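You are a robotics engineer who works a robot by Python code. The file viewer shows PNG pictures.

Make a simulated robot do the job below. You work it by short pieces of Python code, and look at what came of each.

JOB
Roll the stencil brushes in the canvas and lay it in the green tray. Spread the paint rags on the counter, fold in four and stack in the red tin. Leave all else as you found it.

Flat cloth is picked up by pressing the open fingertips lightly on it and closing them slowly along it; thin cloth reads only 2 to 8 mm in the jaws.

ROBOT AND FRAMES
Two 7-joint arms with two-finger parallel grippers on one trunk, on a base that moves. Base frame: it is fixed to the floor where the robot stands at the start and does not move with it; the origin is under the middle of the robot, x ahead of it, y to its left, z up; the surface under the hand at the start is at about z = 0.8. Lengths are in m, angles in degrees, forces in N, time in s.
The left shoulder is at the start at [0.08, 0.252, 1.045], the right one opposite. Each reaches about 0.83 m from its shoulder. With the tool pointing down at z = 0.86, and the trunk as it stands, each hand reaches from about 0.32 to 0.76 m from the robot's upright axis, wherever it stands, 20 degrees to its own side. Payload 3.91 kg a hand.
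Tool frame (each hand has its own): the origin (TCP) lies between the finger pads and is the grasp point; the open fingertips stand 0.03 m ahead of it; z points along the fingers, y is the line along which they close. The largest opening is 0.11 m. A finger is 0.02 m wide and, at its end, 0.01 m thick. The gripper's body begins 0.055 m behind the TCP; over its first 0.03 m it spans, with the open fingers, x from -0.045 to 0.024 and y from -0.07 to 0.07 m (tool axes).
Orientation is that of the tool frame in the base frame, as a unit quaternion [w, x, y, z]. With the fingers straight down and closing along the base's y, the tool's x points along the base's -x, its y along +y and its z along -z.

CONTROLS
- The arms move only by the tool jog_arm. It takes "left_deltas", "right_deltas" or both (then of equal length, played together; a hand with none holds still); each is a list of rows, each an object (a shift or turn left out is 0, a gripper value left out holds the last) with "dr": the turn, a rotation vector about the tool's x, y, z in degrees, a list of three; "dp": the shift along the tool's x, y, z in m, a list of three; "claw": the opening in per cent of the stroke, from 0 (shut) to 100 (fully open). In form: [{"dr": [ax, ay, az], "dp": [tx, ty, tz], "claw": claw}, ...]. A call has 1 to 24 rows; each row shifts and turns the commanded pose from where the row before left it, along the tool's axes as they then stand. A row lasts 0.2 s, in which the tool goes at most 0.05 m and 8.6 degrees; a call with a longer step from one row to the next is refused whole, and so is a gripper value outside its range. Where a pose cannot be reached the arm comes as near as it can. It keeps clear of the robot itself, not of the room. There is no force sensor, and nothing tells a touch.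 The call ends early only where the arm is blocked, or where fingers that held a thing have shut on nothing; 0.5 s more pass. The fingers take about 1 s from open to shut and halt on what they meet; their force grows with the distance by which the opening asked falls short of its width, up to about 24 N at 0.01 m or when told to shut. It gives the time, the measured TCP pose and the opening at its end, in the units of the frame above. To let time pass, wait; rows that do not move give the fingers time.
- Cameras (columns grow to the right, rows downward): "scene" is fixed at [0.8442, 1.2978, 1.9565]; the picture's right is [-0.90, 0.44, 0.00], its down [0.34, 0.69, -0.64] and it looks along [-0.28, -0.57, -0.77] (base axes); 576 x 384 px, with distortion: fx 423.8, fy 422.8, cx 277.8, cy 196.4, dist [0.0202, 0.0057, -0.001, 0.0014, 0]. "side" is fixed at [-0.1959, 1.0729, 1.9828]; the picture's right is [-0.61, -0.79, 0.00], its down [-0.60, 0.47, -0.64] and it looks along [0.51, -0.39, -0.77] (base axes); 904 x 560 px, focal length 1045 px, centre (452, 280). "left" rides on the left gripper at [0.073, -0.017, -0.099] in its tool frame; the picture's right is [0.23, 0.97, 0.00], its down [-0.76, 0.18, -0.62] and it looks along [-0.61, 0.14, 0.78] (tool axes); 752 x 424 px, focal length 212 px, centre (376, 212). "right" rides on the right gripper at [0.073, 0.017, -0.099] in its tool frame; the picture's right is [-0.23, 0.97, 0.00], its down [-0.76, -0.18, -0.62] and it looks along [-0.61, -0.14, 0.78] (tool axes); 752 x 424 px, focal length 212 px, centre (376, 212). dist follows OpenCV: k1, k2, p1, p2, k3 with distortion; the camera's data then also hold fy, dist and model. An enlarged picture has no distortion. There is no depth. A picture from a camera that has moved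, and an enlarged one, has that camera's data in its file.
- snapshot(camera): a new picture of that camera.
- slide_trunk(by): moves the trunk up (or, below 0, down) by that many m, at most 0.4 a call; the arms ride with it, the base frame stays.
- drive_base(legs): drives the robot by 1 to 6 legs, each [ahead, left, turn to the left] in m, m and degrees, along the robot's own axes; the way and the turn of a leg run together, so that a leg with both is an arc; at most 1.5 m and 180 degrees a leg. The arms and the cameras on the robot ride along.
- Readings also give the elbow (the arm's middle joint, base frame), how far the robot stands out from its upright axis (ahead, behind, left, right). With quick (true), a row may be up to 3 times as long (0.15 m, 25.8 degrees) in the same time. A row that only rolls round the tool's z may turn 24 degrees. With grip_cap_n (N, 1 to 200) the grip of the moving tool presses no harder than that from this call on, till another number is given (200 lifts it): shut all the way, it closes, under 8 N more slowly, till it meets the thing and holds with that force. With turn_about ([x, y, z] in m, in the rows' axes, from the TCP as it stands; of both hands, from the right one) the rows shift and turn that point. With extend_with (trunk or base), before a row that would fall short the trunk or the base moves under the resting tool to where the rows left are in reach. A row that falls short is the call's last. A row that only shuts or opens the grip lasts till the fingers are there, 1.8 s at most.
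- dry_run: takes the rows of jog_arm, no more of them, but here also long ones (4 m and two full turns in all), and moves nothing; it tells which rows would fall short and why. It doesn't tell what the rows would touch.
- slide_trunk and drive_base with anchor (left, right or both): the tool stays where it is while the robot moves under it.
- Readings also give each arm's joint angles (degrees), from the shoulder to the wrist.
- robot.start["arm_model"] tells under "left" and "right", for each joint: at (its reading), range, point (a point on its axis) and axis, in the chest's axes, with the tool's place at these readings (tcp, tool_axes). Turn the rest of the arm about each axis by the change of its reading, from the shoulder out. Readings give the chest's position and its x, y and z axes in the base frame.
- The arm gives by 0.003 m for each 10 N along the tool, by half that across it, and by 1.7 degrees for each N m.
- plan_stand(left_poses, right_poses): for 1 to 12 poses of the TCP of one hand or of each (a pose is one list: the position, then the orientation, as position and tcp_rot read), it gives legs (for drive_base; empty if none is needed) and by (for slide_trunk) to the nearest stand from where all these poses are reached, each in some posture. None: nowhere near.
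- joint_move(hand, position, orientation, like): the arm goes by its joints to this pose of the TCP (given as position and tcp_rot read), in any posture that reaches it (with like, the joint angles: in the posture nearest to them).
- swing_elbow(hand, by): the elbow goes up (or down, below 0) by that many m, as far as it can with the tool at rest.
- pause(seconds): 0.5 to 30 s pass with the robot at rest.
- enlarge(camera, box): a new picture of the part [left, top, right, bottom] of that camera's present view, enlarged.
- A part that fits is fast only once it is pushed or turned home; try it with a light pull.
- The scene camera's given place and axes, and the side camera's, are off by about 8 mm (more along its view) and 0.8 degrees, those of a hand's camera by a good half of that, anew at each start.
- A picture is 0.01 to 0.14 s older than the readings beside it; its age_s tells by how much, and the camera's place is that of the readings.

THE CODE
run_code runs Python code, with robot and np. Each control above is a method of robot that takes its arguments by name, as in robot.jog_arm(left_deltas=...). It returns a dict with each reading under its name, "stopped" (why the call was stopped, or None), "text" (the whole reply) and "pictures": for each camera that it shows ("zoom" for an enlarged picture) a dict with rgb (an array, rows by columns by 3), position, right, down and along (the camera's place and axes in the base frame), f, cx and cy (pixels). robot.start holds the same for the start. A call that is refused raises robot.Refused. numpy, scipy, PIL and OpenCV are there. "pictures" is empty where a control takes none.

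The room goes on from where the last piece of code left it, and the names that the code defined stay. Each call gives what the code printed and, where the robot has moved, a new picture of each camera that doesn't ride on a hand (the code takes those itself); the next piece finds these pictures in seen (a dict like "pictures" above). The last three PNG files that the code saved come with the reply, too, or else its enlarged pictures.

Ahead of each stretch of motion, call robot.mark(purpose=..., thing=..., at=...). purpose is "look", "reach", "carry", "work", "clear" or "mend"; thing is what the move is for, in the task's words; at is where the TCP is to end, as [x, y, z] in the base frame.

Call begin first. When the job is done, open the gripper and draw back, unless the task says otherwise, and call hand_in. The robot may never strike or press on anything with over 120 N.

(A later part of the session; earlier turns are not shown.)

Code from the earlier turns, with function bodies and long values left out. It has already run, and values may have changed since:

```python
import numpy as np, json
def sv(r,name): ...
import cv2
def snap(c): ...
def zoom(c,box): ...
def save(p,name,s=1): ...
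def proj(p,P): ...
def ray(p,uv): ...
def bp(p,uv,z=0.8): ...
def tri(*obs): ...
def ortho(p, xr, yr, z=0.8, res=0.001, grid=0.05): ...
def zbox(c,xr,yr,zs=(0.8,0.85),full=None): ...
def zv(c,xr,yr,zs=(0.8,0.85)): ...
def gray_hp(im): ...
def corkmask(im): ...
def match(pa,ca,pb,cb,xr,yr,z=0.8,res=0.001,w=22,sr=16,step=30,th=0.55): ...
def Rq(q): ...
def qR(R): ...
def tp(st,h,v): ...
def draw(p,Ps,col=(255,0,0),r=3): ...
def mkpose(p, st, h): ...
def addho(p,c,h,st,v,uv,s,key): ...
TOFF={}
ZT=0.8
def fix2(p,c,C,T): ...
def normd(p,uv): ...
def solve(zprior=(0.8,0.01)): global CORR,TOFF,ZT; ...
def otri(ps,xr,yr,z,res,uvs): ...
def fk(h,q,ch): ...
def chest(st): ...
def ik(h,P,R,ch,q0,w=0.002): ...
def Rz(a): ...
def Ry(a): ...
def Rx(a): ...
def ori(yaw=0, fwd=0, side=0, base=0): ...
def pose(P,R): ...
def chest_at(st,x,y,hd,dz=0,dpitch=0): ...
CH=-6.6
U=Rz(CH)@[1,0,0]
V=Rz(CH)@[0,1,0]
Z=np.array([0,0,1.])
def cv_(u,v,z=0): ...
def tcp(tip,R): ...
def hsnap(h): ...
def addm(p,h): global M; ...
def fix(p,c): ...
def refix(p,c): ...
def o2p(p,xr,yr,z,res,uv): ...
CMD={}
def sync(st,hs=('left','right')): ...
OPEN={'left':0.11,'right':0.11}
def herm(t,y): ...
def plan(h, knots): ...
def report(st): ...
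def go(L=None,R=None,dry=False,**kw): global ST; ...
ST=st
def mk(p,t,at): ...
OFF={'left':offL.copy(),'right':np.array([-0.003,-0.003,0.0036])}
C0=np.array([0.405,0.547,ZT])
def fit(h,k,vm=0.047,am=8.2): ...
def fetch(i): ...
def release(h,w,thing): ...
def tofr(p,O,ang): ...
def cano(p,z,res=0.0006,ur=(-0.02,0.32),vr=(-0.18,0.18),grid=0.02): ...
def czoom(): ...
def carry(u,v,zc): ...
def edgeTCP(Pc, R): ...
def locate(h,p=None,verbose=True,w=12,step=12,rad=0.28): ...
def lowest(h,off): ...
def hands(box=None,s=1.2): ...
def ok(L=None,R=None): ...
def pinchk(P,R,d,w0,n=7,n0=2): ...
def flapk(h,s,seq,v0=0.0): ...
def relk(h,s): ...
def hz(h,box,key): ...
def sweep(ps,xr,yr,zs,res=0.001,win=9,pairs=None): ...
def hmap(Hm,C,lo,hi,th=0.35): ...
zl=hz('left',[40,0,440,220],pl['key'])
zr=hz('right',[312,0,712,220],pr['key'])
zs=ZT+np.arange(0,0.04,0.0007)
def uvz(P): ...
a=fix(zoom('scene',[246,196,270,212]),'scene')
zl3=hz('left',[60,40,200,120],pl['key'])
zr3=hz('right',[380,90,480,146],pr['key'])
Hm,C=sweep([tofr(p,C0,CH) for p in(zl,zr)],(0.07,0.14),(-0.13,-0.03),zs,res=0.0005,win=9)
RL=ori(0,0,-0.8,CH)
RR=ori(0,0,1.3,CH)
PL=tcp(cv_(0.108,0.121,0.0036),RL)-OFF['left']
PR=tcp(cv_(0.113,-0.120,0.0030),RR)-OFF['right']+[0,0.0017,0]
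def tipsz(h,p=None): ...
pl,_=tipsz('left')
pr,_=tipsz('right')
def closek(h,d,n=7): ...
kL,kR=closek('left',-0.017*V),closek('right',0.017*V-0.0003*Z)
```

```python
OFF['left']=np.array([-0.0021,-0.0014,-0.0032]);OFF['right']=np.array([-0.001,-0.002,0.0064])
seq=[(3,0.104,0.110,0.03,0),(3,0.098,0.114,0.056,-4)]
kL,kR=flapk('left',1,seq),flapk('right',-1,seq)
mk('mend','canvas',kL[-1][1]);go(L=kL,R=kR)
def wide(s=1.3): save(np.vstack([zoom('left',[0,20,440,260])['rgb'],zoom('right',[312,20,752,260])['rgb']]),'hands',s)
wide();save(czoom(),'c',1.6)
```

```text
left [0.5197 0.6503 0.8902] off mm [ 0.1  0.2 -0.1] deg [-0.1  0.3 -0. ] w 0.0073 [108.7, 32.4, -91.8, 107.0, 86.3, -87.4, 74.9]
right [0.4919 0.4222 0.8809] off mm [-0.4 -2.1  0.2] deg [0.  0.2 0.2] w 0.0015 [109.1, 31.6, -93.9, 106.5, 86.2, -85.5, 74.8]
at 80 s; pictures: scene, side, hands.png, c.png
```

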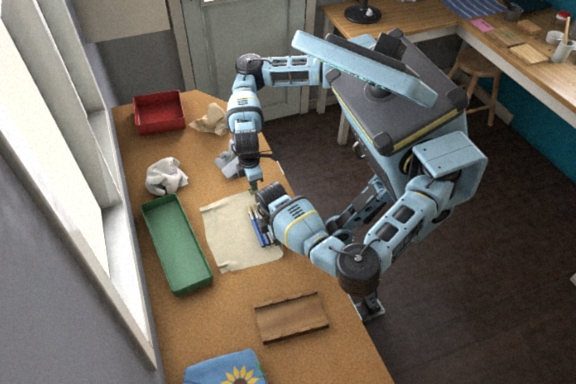

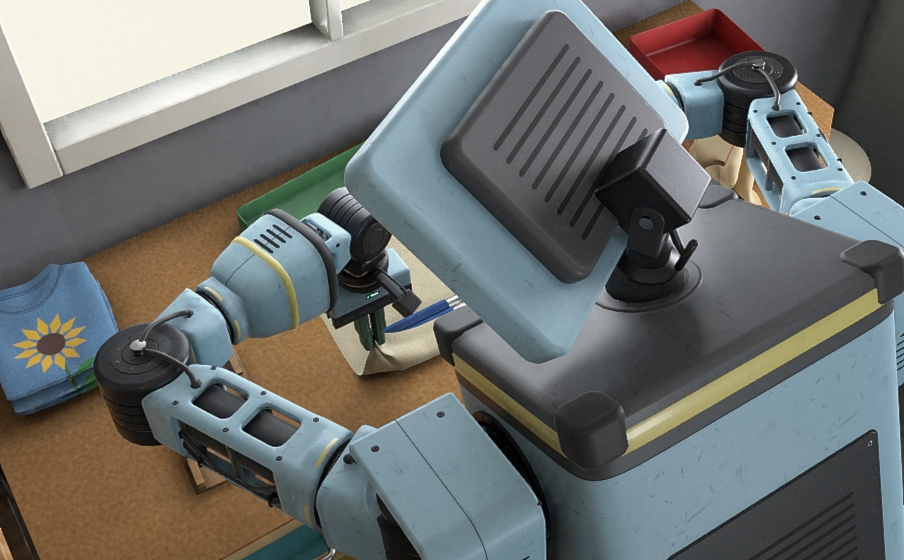

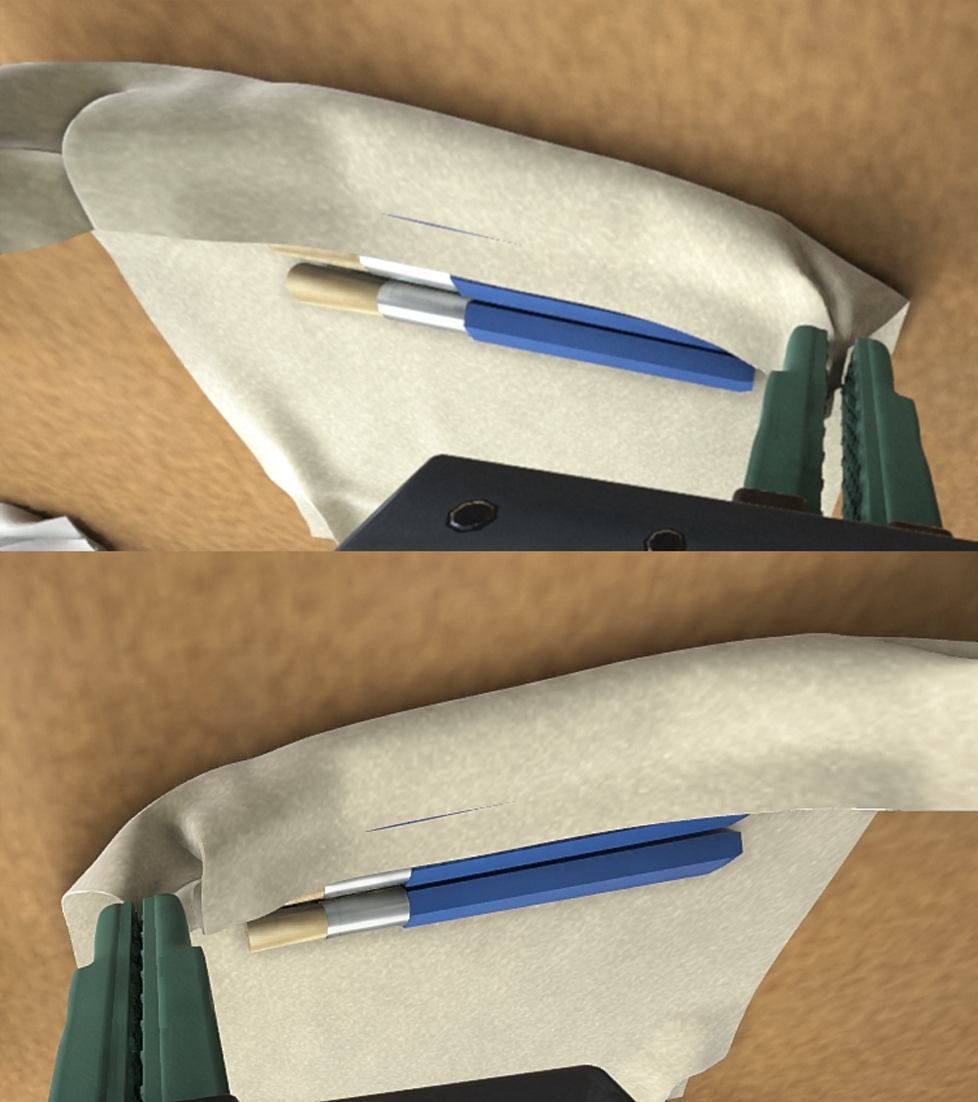

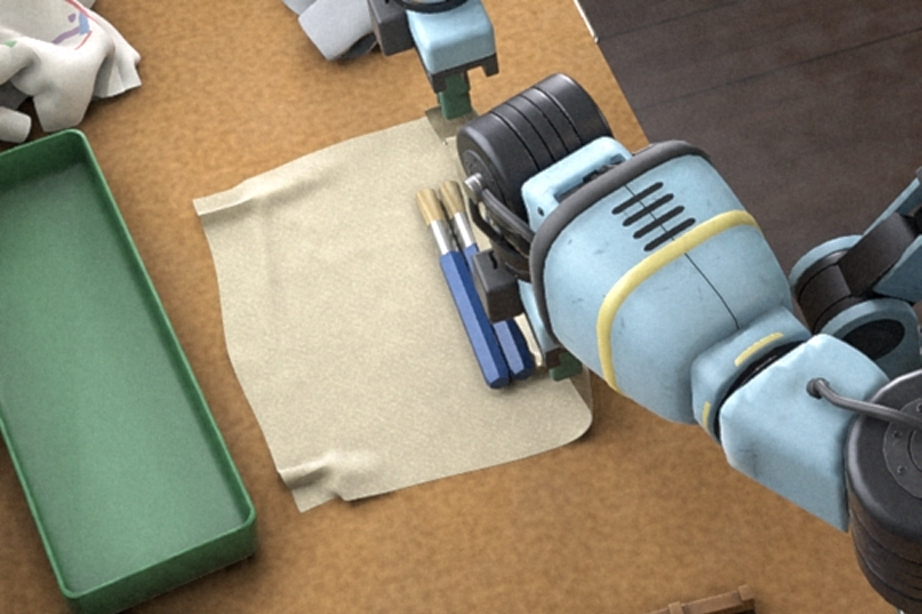

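```python
def two(seq,vl,vr):
    kL=[];kR=[]
    for n,u,dv,z,fw in seq:
        R=ori(0,fw,0,CH)
        kL.append((n,tcp(cv_(u,vl+dv,z),R)-OFF['left'],R,None));kR.append((n,tcp(cv_(u,vr-dv,z),R)-OFF['right'],R,None))
    return kL,kR
kL,kR=two([(3,0.092,0.008,0.064,-4),(3,0.094,0.013,0.076,-4)],0.114,-0.116)
mk('mend','canvas',kL[-1][1]);go(L=kL,R=kR)
wide();save(czoom(),'c',1.6)
```

```text
left [0.5167 0.6638 0.9102] off mm [-0.5  0.3 -0.1] deg [ 0.   0.2 -0.1] w 0.0073 [110.4, 35.0, -90.3, 109.6, 88.3, -89.2, 74.7]
right [0.4861 0.408  0.9009] off mm [-0.5 -1.8  0.2] deg [0.  0.2 0.1] w 0.0015 [111.7, 34.5, -93.5, 109.2, 88.5, -86.6, 74.5]
at 82 s; pictures: scene, side, hands.png, c.png
```

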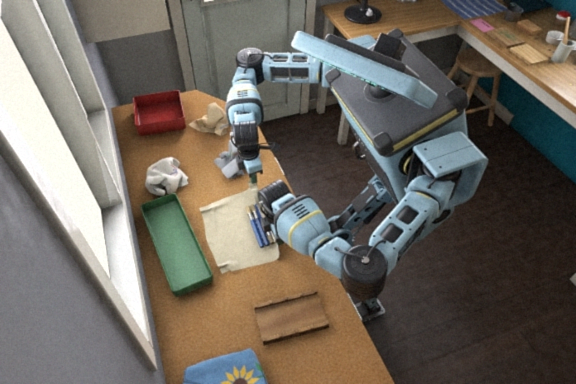

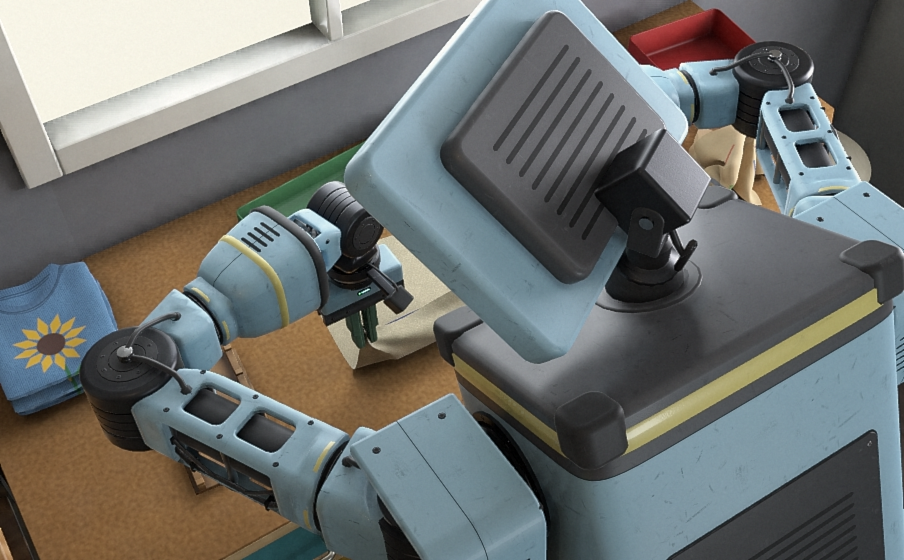

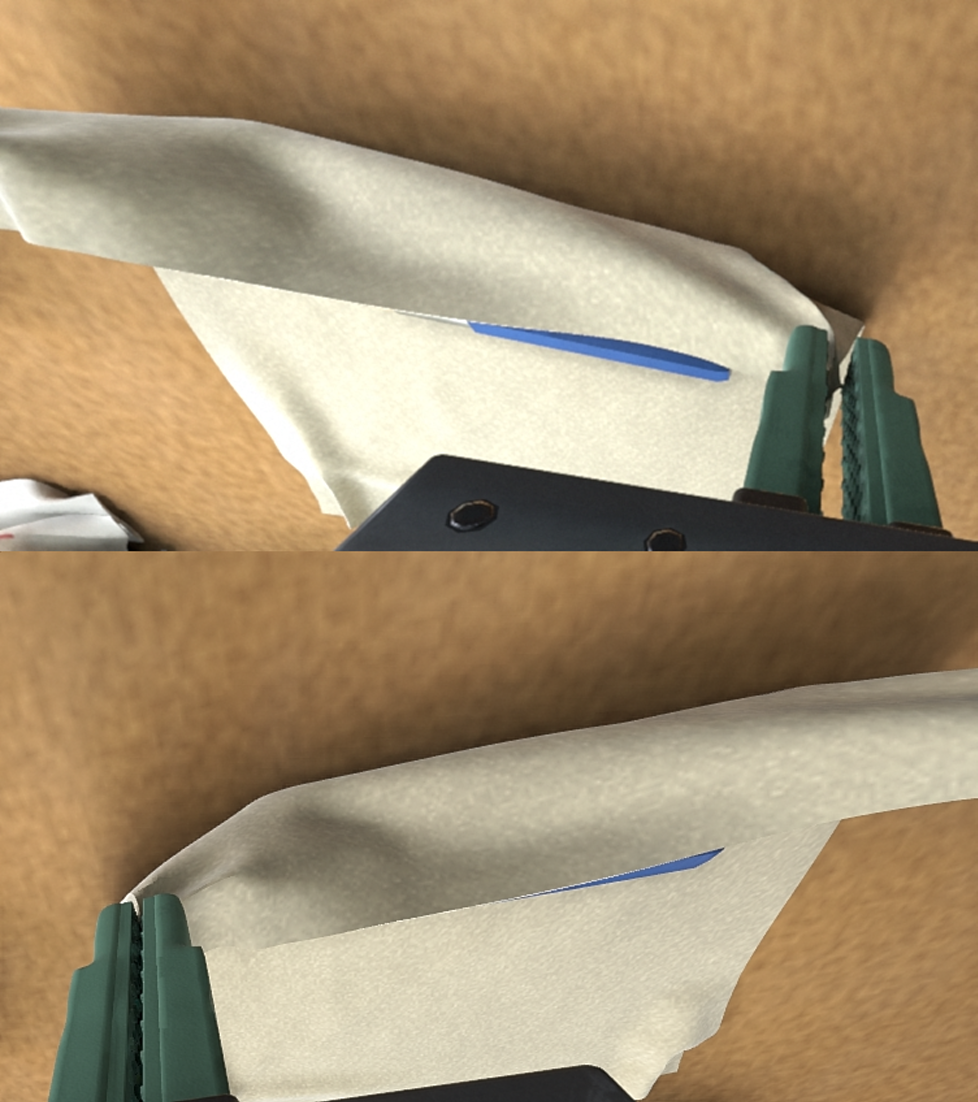

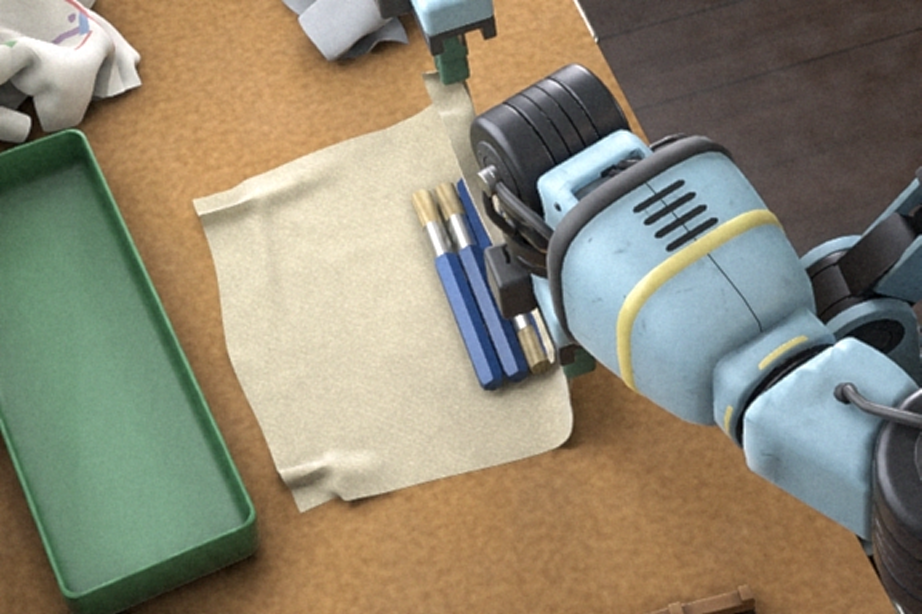

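```python
kL,kR=two([(5,0.112,0.013,0.098,-6)],0.114,-0.116)
mk('mend','canvas',kL[-1][1]);go(L=kL,R=kR)
wide();sc=czoom();save(sc,'c',1.6);save(cano(sc,0.011,0.0004,(0.06,0.2)),'o')
```

```text
left [0.5361 0.6615 0.9317] off mm [ 0.   0.2 -0.5] deg [-0.3 -0.2 -0.2] w 0.0073 [112.1, 33.5, -88.4, 104.4, 92.0, -91.9, 70.9]
right [0.5045 0.4061 0.9223] off mm [-1.  -1.5 -0.3] deg [-0.  -0.3  0.1] w 0.0015 [113.4, 33.1, -91.6, 104.3, 92.3, -89.4, 70.9]
at 83 s; pictures: scene, side, hands.png, c.png, o.png
```

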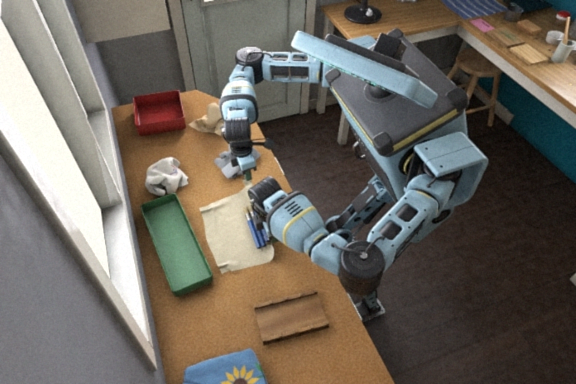

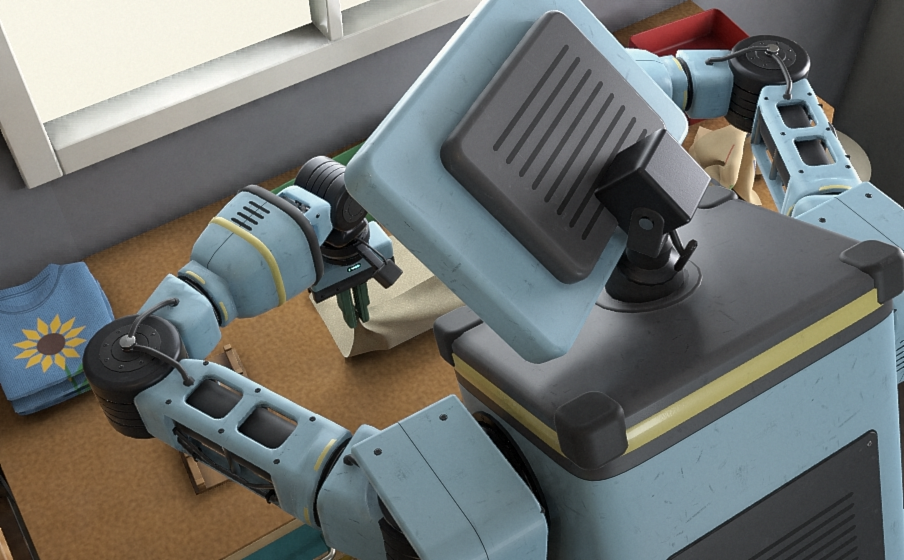

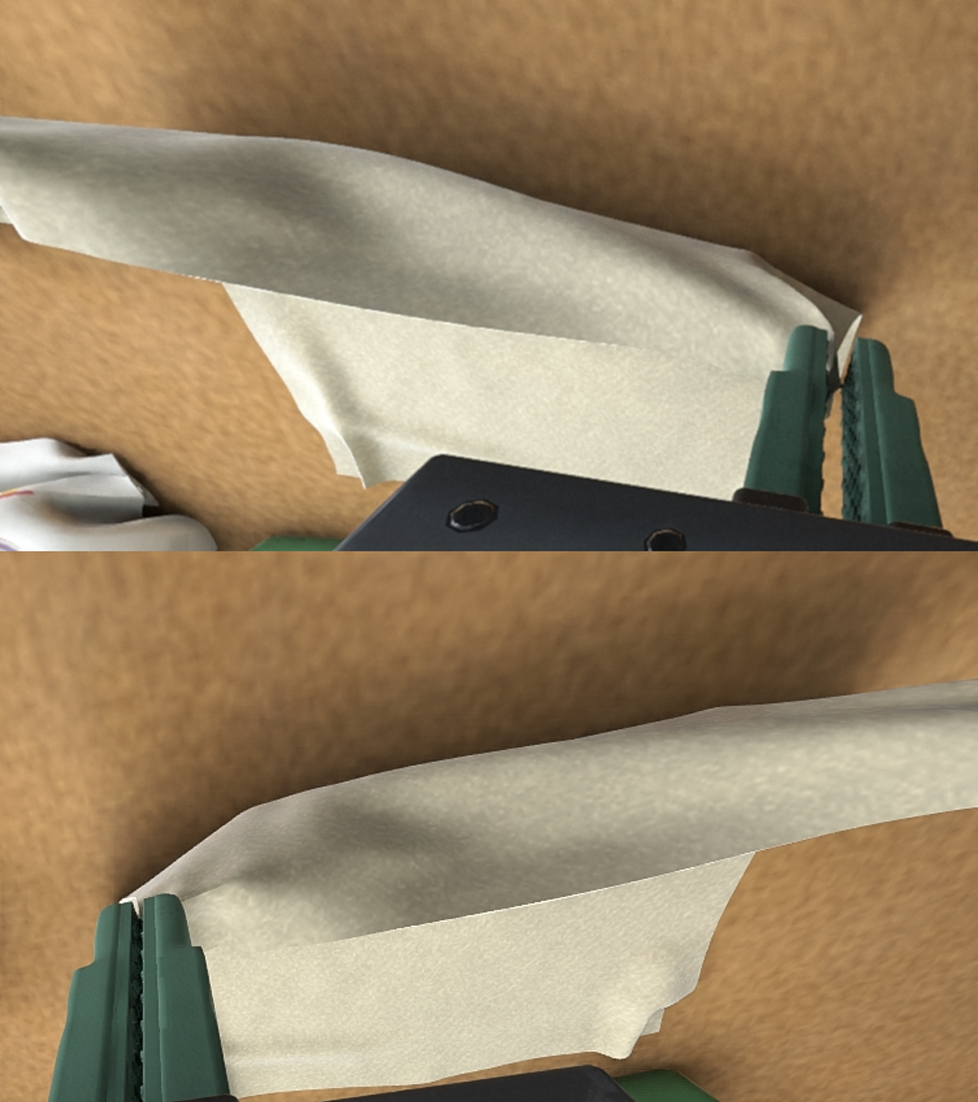

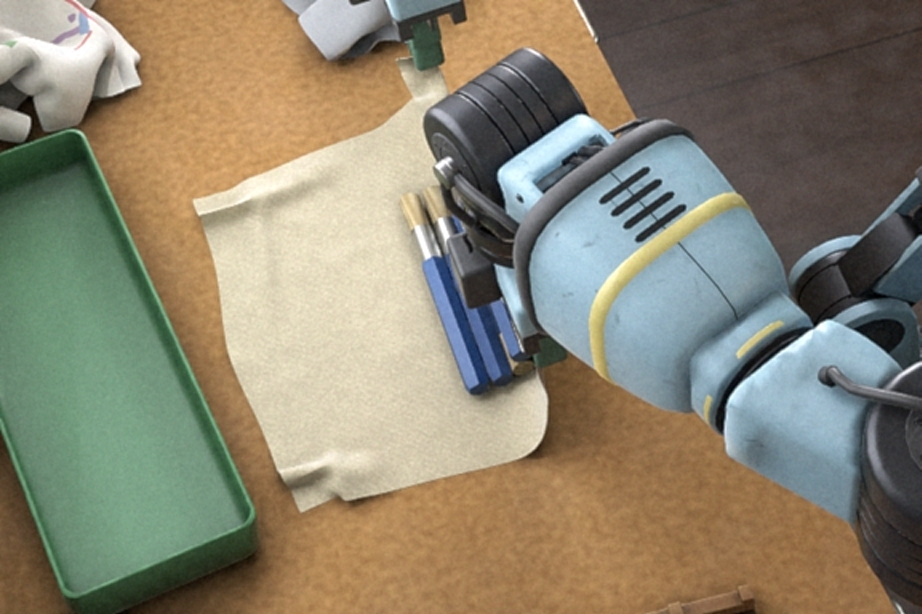

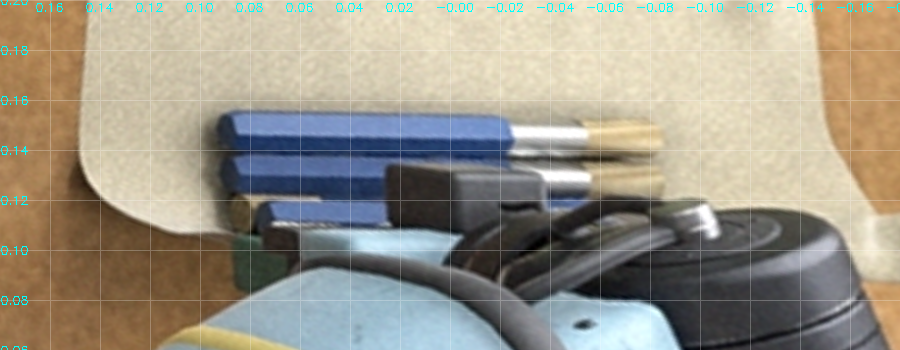

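```python
kL,kR=two([(2,0.134,0.013,0.093,-14),(2,0.160,0.013,0.080,-24),(2,0.179,0.013,0.050,-32),(2,0.178,0.013,0.026,-36),(2,0.166,0.013,0.011,-37)],0.114,-0.116)
if ok(kL,kR):
    mk('work','canvas',kL[-1][1]);go(L=kL,R=kR)
    wide();save(zoom('side',[300,230,500,400]),'c');save(czoom(),'s',1.6)
```

```text
left [0.6042 0.654  0.8393] off mm [-0.3  0.6 -0. ] deg [-0.2 -0.1  0.1] w 0.0073 [102.0, 9.4, -91.0, 43.1, 104.0, -107.9, 36.0]
right [0.5728 0.3974 0.83  ] off mm [-1.2 -2.3  0.3] deg [ 0.  -0.1 -0.2] w 0.0015 [101.7, 8.4, -92.5, 41.6, 104.5, -106.9, 34.8]
at 86 s; pictures: scene, side, hands.png, c.png, s.png
```

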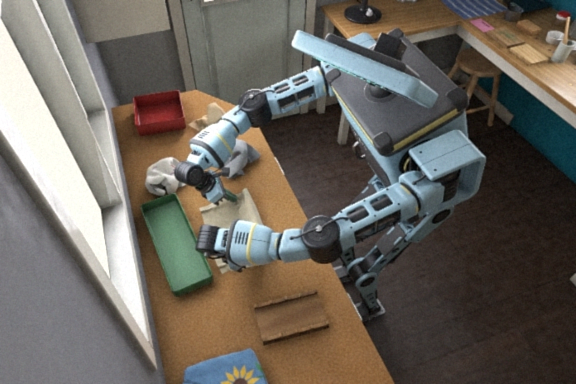

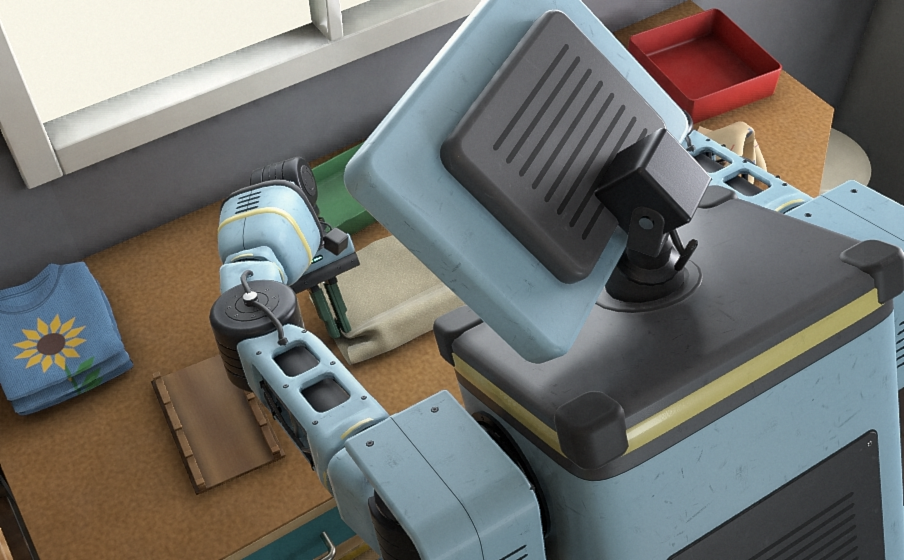

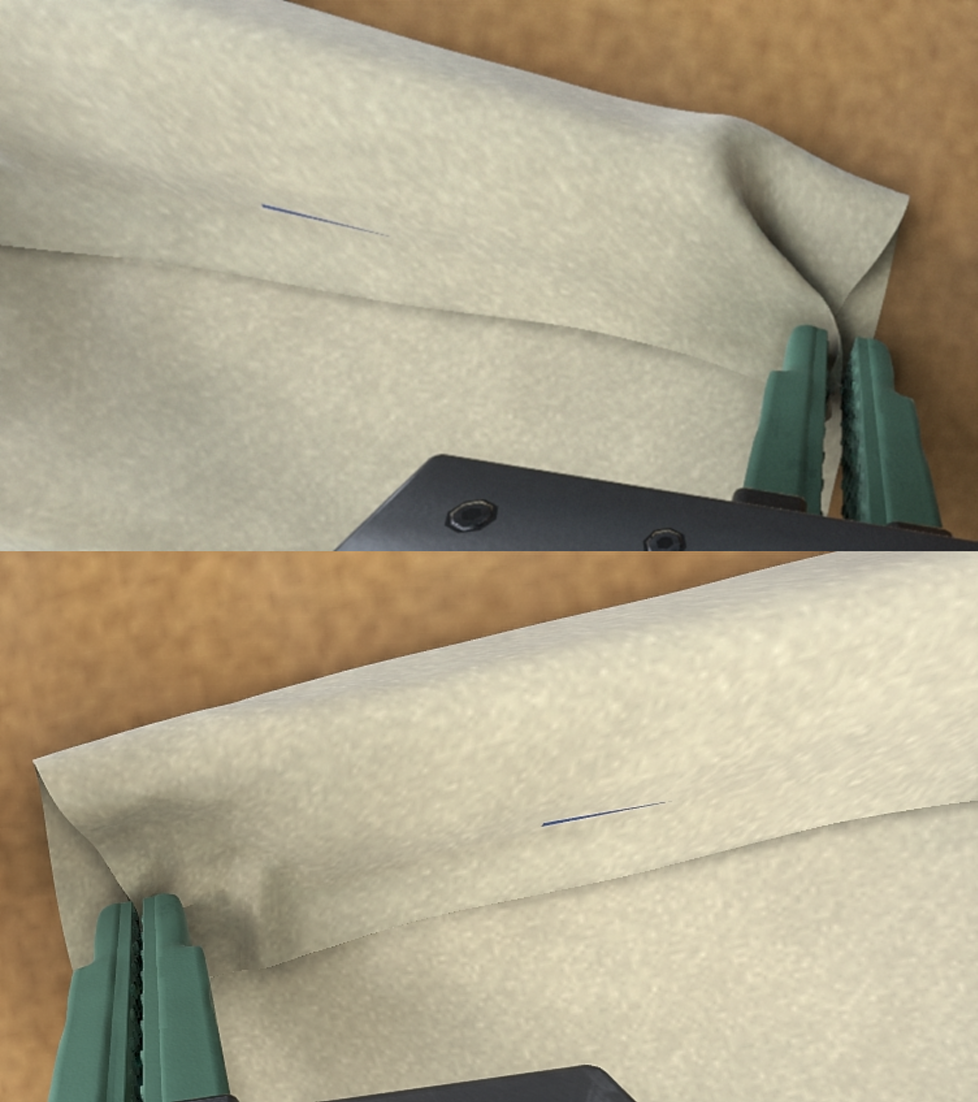

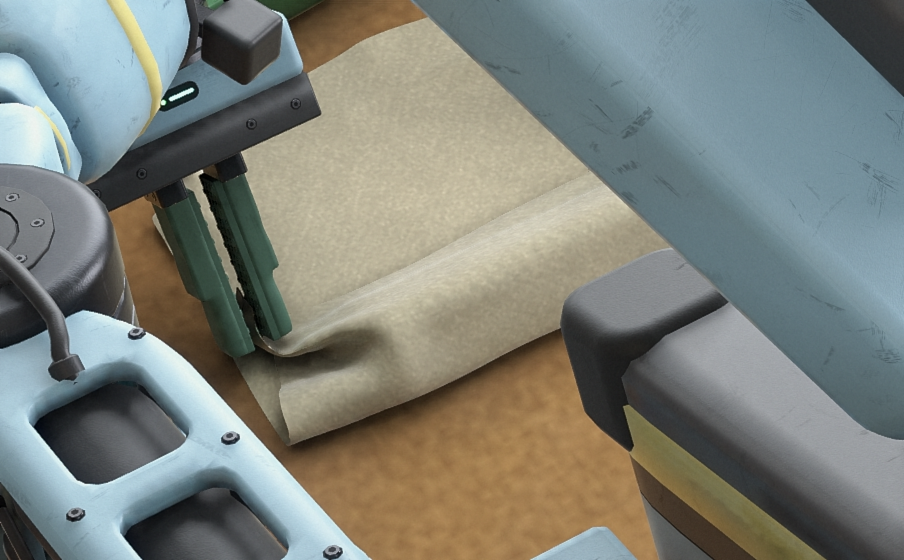

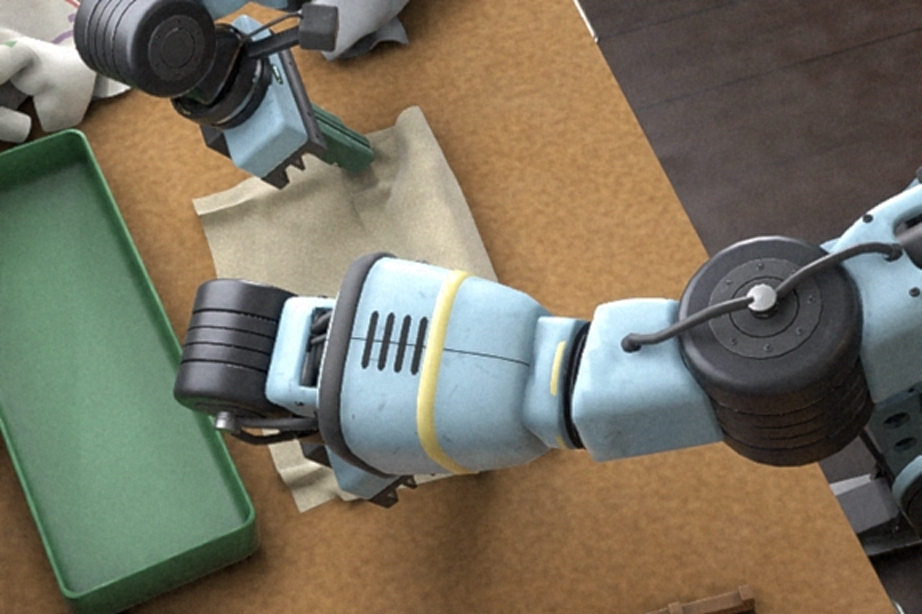

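```python
pl,oL=locate('left');pr,oR=locate('right')
zl=hz('left',[0,0,440,248],pl['key']);zr=hz('right',[312,0,752,248],pr['key'])
def profile(ps,ur=(0.06,0.22),vr=(-0.12,0.12),vs=(0.04,0,-0.04),zmax=0.055):
    Hm,C=sweep([tofr(p,C0,CH) for p in ps],ur,vr,ZT+np.arange(0,zmax,0.0007),res=0.0006,win=9)
    im=np.full((330,int((ur[1]-ur[0])*5000)+1,3),255,np.uint8)
    for u in np.arange(ur[0],ur[1],0.01): cv2.line(im,(int((u-ur[0])*5000),0),(int((u-ur[0])*5000),300),(220,220,220));cv2.putText(im,'%d'%round(u*1000),(int((u-ur[0])*5000)-10,320),0,0.4,(0,0,0))
    for z in np.arange(0,0.06,0.01): cv2.line(im,(0,300-int(z*5000)),(im.shape[1],300-int(z*5000)),(220,220,220))
    for v,col in zip(vs,[(255,0,0),(0,160,0),(0,0,255)]):
        c=int((vr[1]-v)/0.0006)
        for r in range(Hm.shape[0]):
            m=C[r,c-20:c+20]>0.5
            if m.sum()>8: cv2.circle(im,(int((ur[1]-r*0.0006-ur[0])*5000),300-int((np.median(Hm[r,c-20:c+20][m])-ZT)*5000)),2,col,-1)
    return im
save(profile([zl,zr]),'p',1.2)
sd=fix(zoom('side',[300,230,500,400]),'side');kw=dict(res=0.0007,ur=(0.07,0.2))
save(np.vstack([np.hstack([cano(p,z,**kw) for p in(zl,zr,sd)]) for z in(0.002,0.012,0.022)]),'c')
```

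```text
left n 97 tip offset mm [ 0.4  1.3 -4. ] rot [-0.03 -0.32  0.16] sd [0.3 0.2 0.4] rms 0.19
right n 124 tip offset mm [-0.4  0.9  7.1] rot [0.4  0.39 0.03] sd [0.3 0.2 0.4] rms 0.12
at 86 s; pictures: p.png, c.png
```

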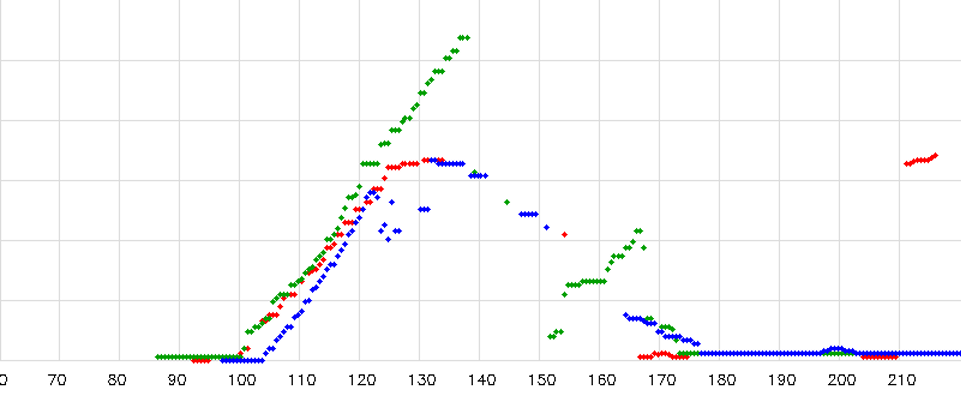

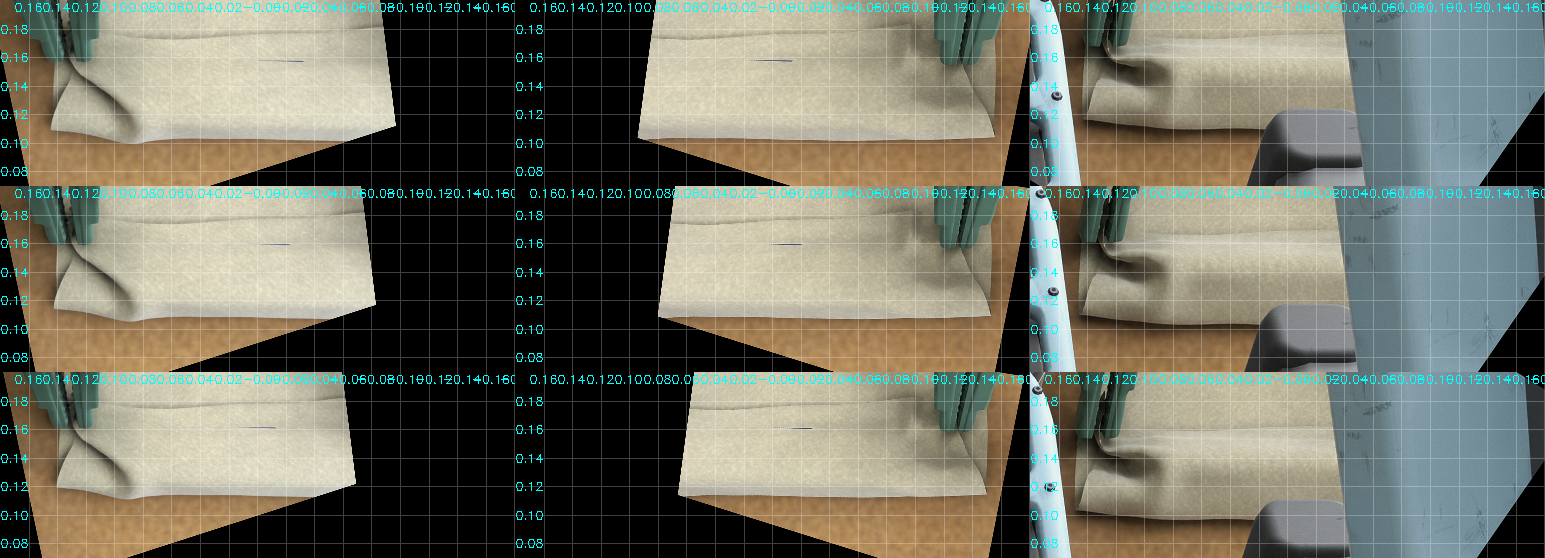

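```python
OFF['left']=oL+[0,0.0006,0];OFF['right']=oR+[-0.0005,-0.002,0.0003]
kL,kR=two([(4,0.147,0.0145,0.0092,-37)],0.116,-0.114)
if ok(kL,kR):
    mk('work','canvas',kL[-1][1]);go(L=kL,R=kR)
    pl,oL=locate('left');pr,oR=locate('right')
    zl=hz('left',[0,0,440,248],pl['key']);zr=hz('right',[312,0,752,248],pr['key'])
    save(np.vstack([zl['rgb'],zr['rgb']]),'hands',1.3)
    sd=fix(zoom('side',[300,230,500,400]),'side');save(sd,'s')
    save(np.vstack([np.hstack([cano(p,z,**kw) for p in(zl,zr,sd)]) for z in(0.002,0.012)]),'c')
```

```text
left [0.5838 0.6559 0.8387] off mm [0.3 0.1 0.3] deg [-0.1 -0.3  0.2] w 0.0073 [101.1, 14.1, -90.1, 53.7, 104.5, -106.2, 41.9]
right [0.5547 0.3995 0.8277] off mm [-0.4 -1.9  0.8] deg [ 0.3 -0.2 -0.1] w 0.0015 [101.8, 12.7, -94.3, 51.2, 107.0, -104.1, 39.7]
left n 118 tip offset mm [ 0.2  0.7 -4.2] rot [-0.1  -0.28  0.18] sd [0.4 0.3 0.5] rms 0.15
right n 106 tip offset mm [-0.3  0.6  7.3] rot [0.38 0.37 0.01] sd [0.3 0.2 0.4] rms 0.12
at 87 s; pictures: scene, side, hands.png, s.png, c.png
```

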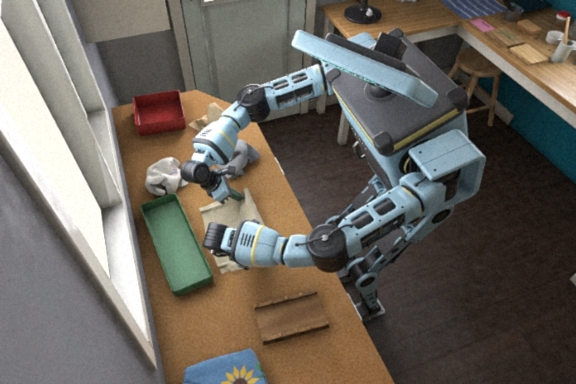

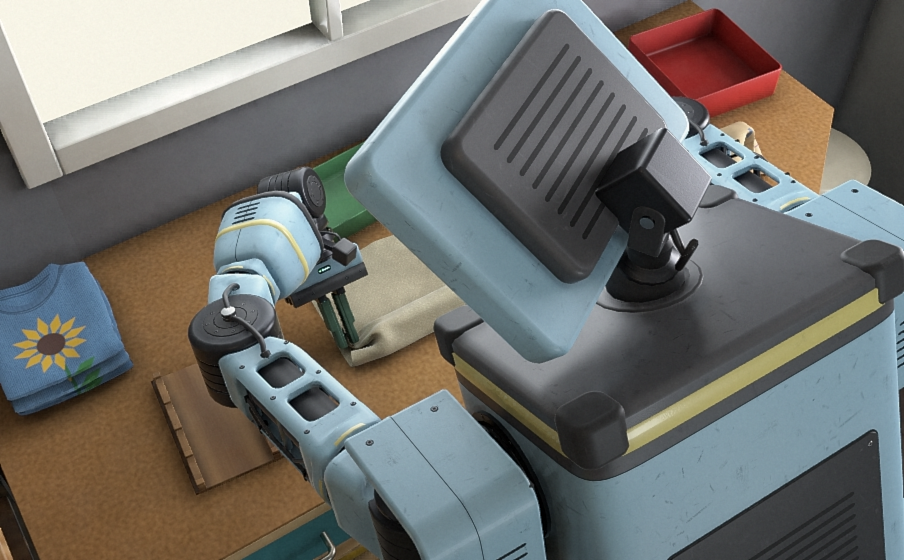

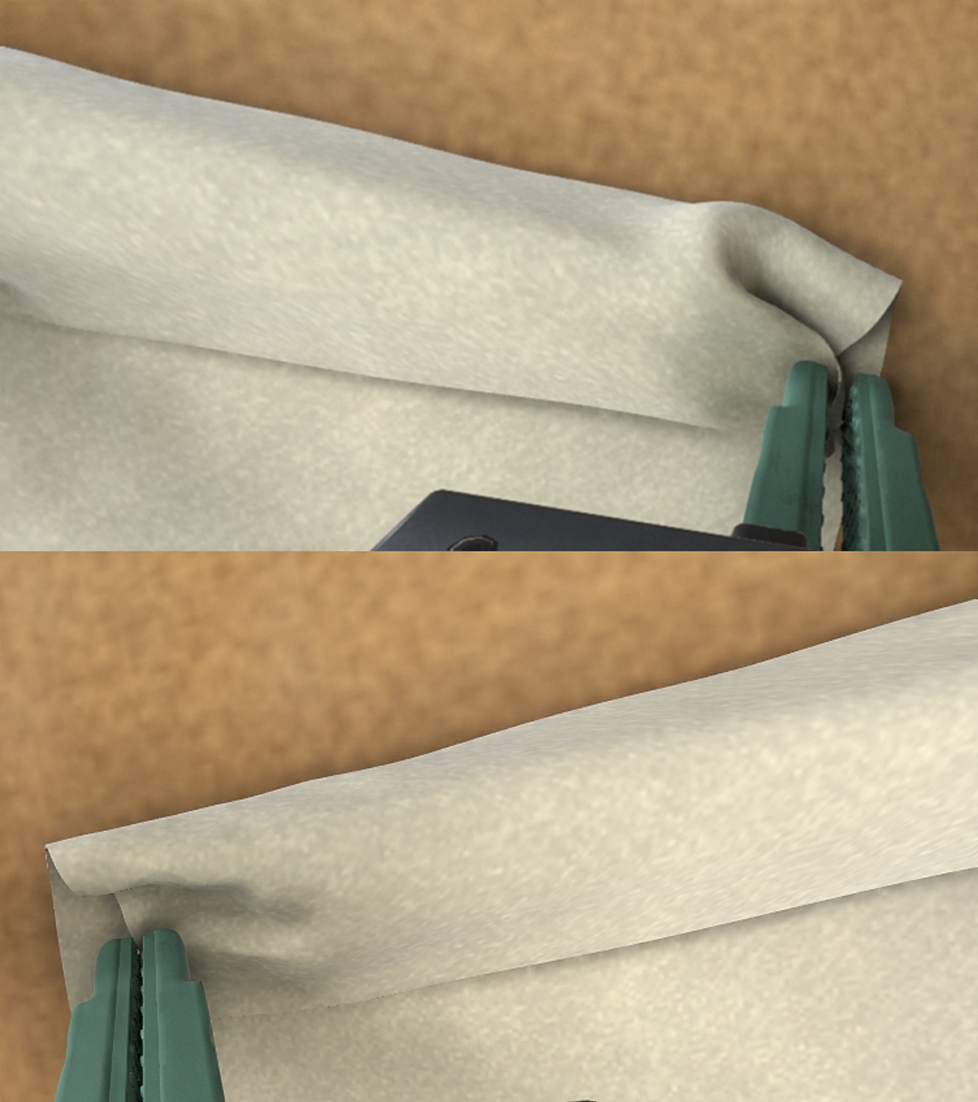

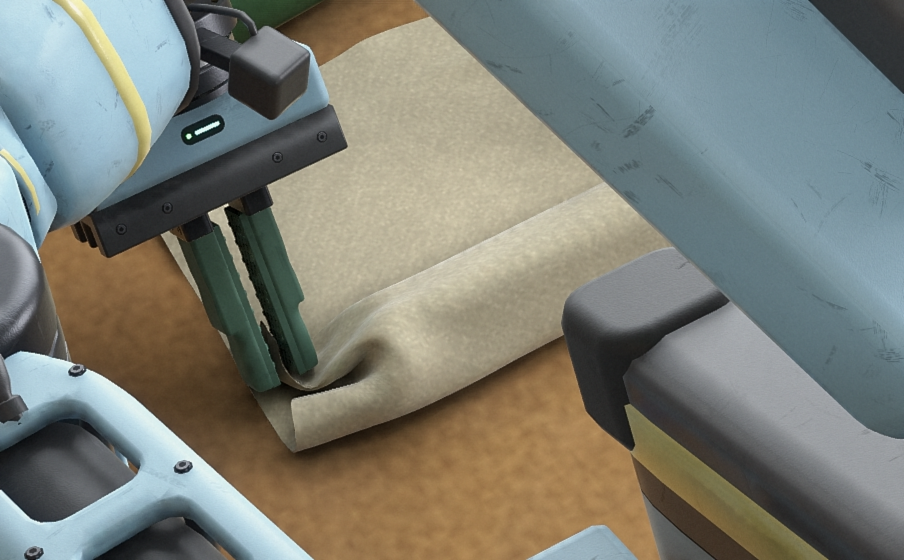

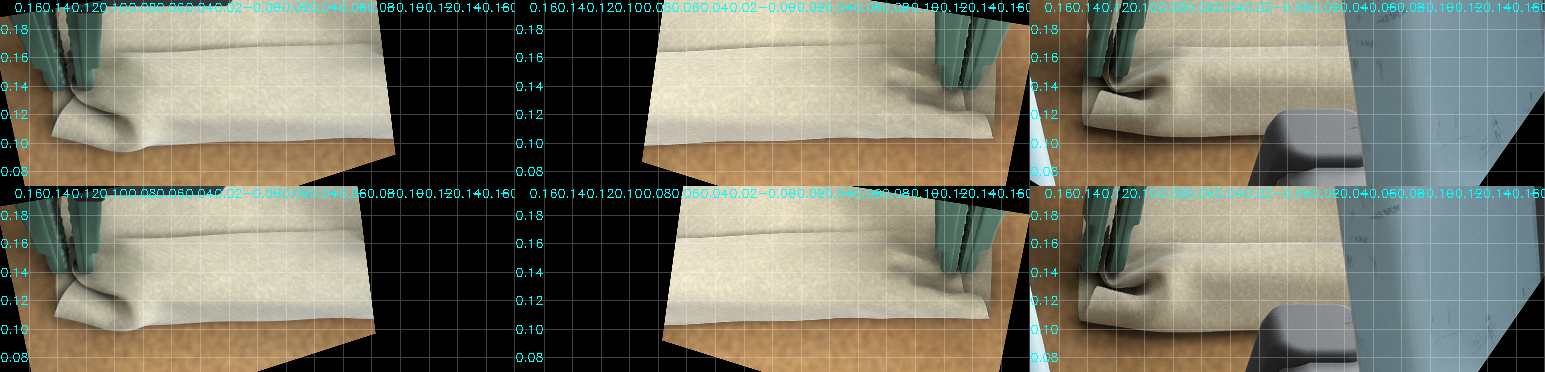

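```python
def relk(h,s):
    P,R=CMD[h];R2=ori(0,-12,0,CH)
    return [(2,P+0.002*Z,R,0.022),(3,P+0.028*U+0.02*Z,ori(0,-31,0,CH),0.03),(4,tcp(cv_(0.255,s*0.118,0.045),R2)-OFF[h],R2,0.036)]
kL,kR=fit('left',relk('left',1)),fit('right',relk('right',-1))
if ok(kL,kR):
    mk('reach','canvas',kL[-1][1]);go(L=kL,R=kR)
    pl,OFF['left']=locate('left');pr,OFF['right']=locate('right')
    hands(s=1.3)
    sd=fix(zoom('side',[280,210,500,400]),'side');save(sd,'s');sc=czoom()
    kw=dict(res=0.0006,ur=(0.08,0.32),vr=(-0.17,0.17))
    save(np.vstack([np.hstack([cano(p,0.002,**kw) for p in ps]) for ps in((pl,pr),(sd,sc))]),'c')
```

```text
left [0.6774 0.6324 0.8799] off mm [-0.2  0.1  0.4] deg [ 0.1 -0.   0.1] w 0.0343 [108.7, 10.7, -90.4, 48.9, 93.1, -93.3, 38.6]
right [0.6512 0.3991 0.8684] off mm [-0.6 -1.7  0.3] deg [ 0.1 -0.   0.1] w 0.0359 [108.4, 9.9, -92.5, 47.2, 94.3, -91.6, 37.1]
left n 215 tip offset mm [ 0.   1.5 -3.5] rot [ 0.   -0.4  -0.16] sd [0.4 0.2 0.2] rms 0.16
right n 175 tip offset mm [-2.   1.   6.9] rot [ 0.38  0.34 -0.05] sd [0.4 0.2 0.4] rms 0.13
at 89 s; pictures: scene, side, hands.png, s.png, c.png
```

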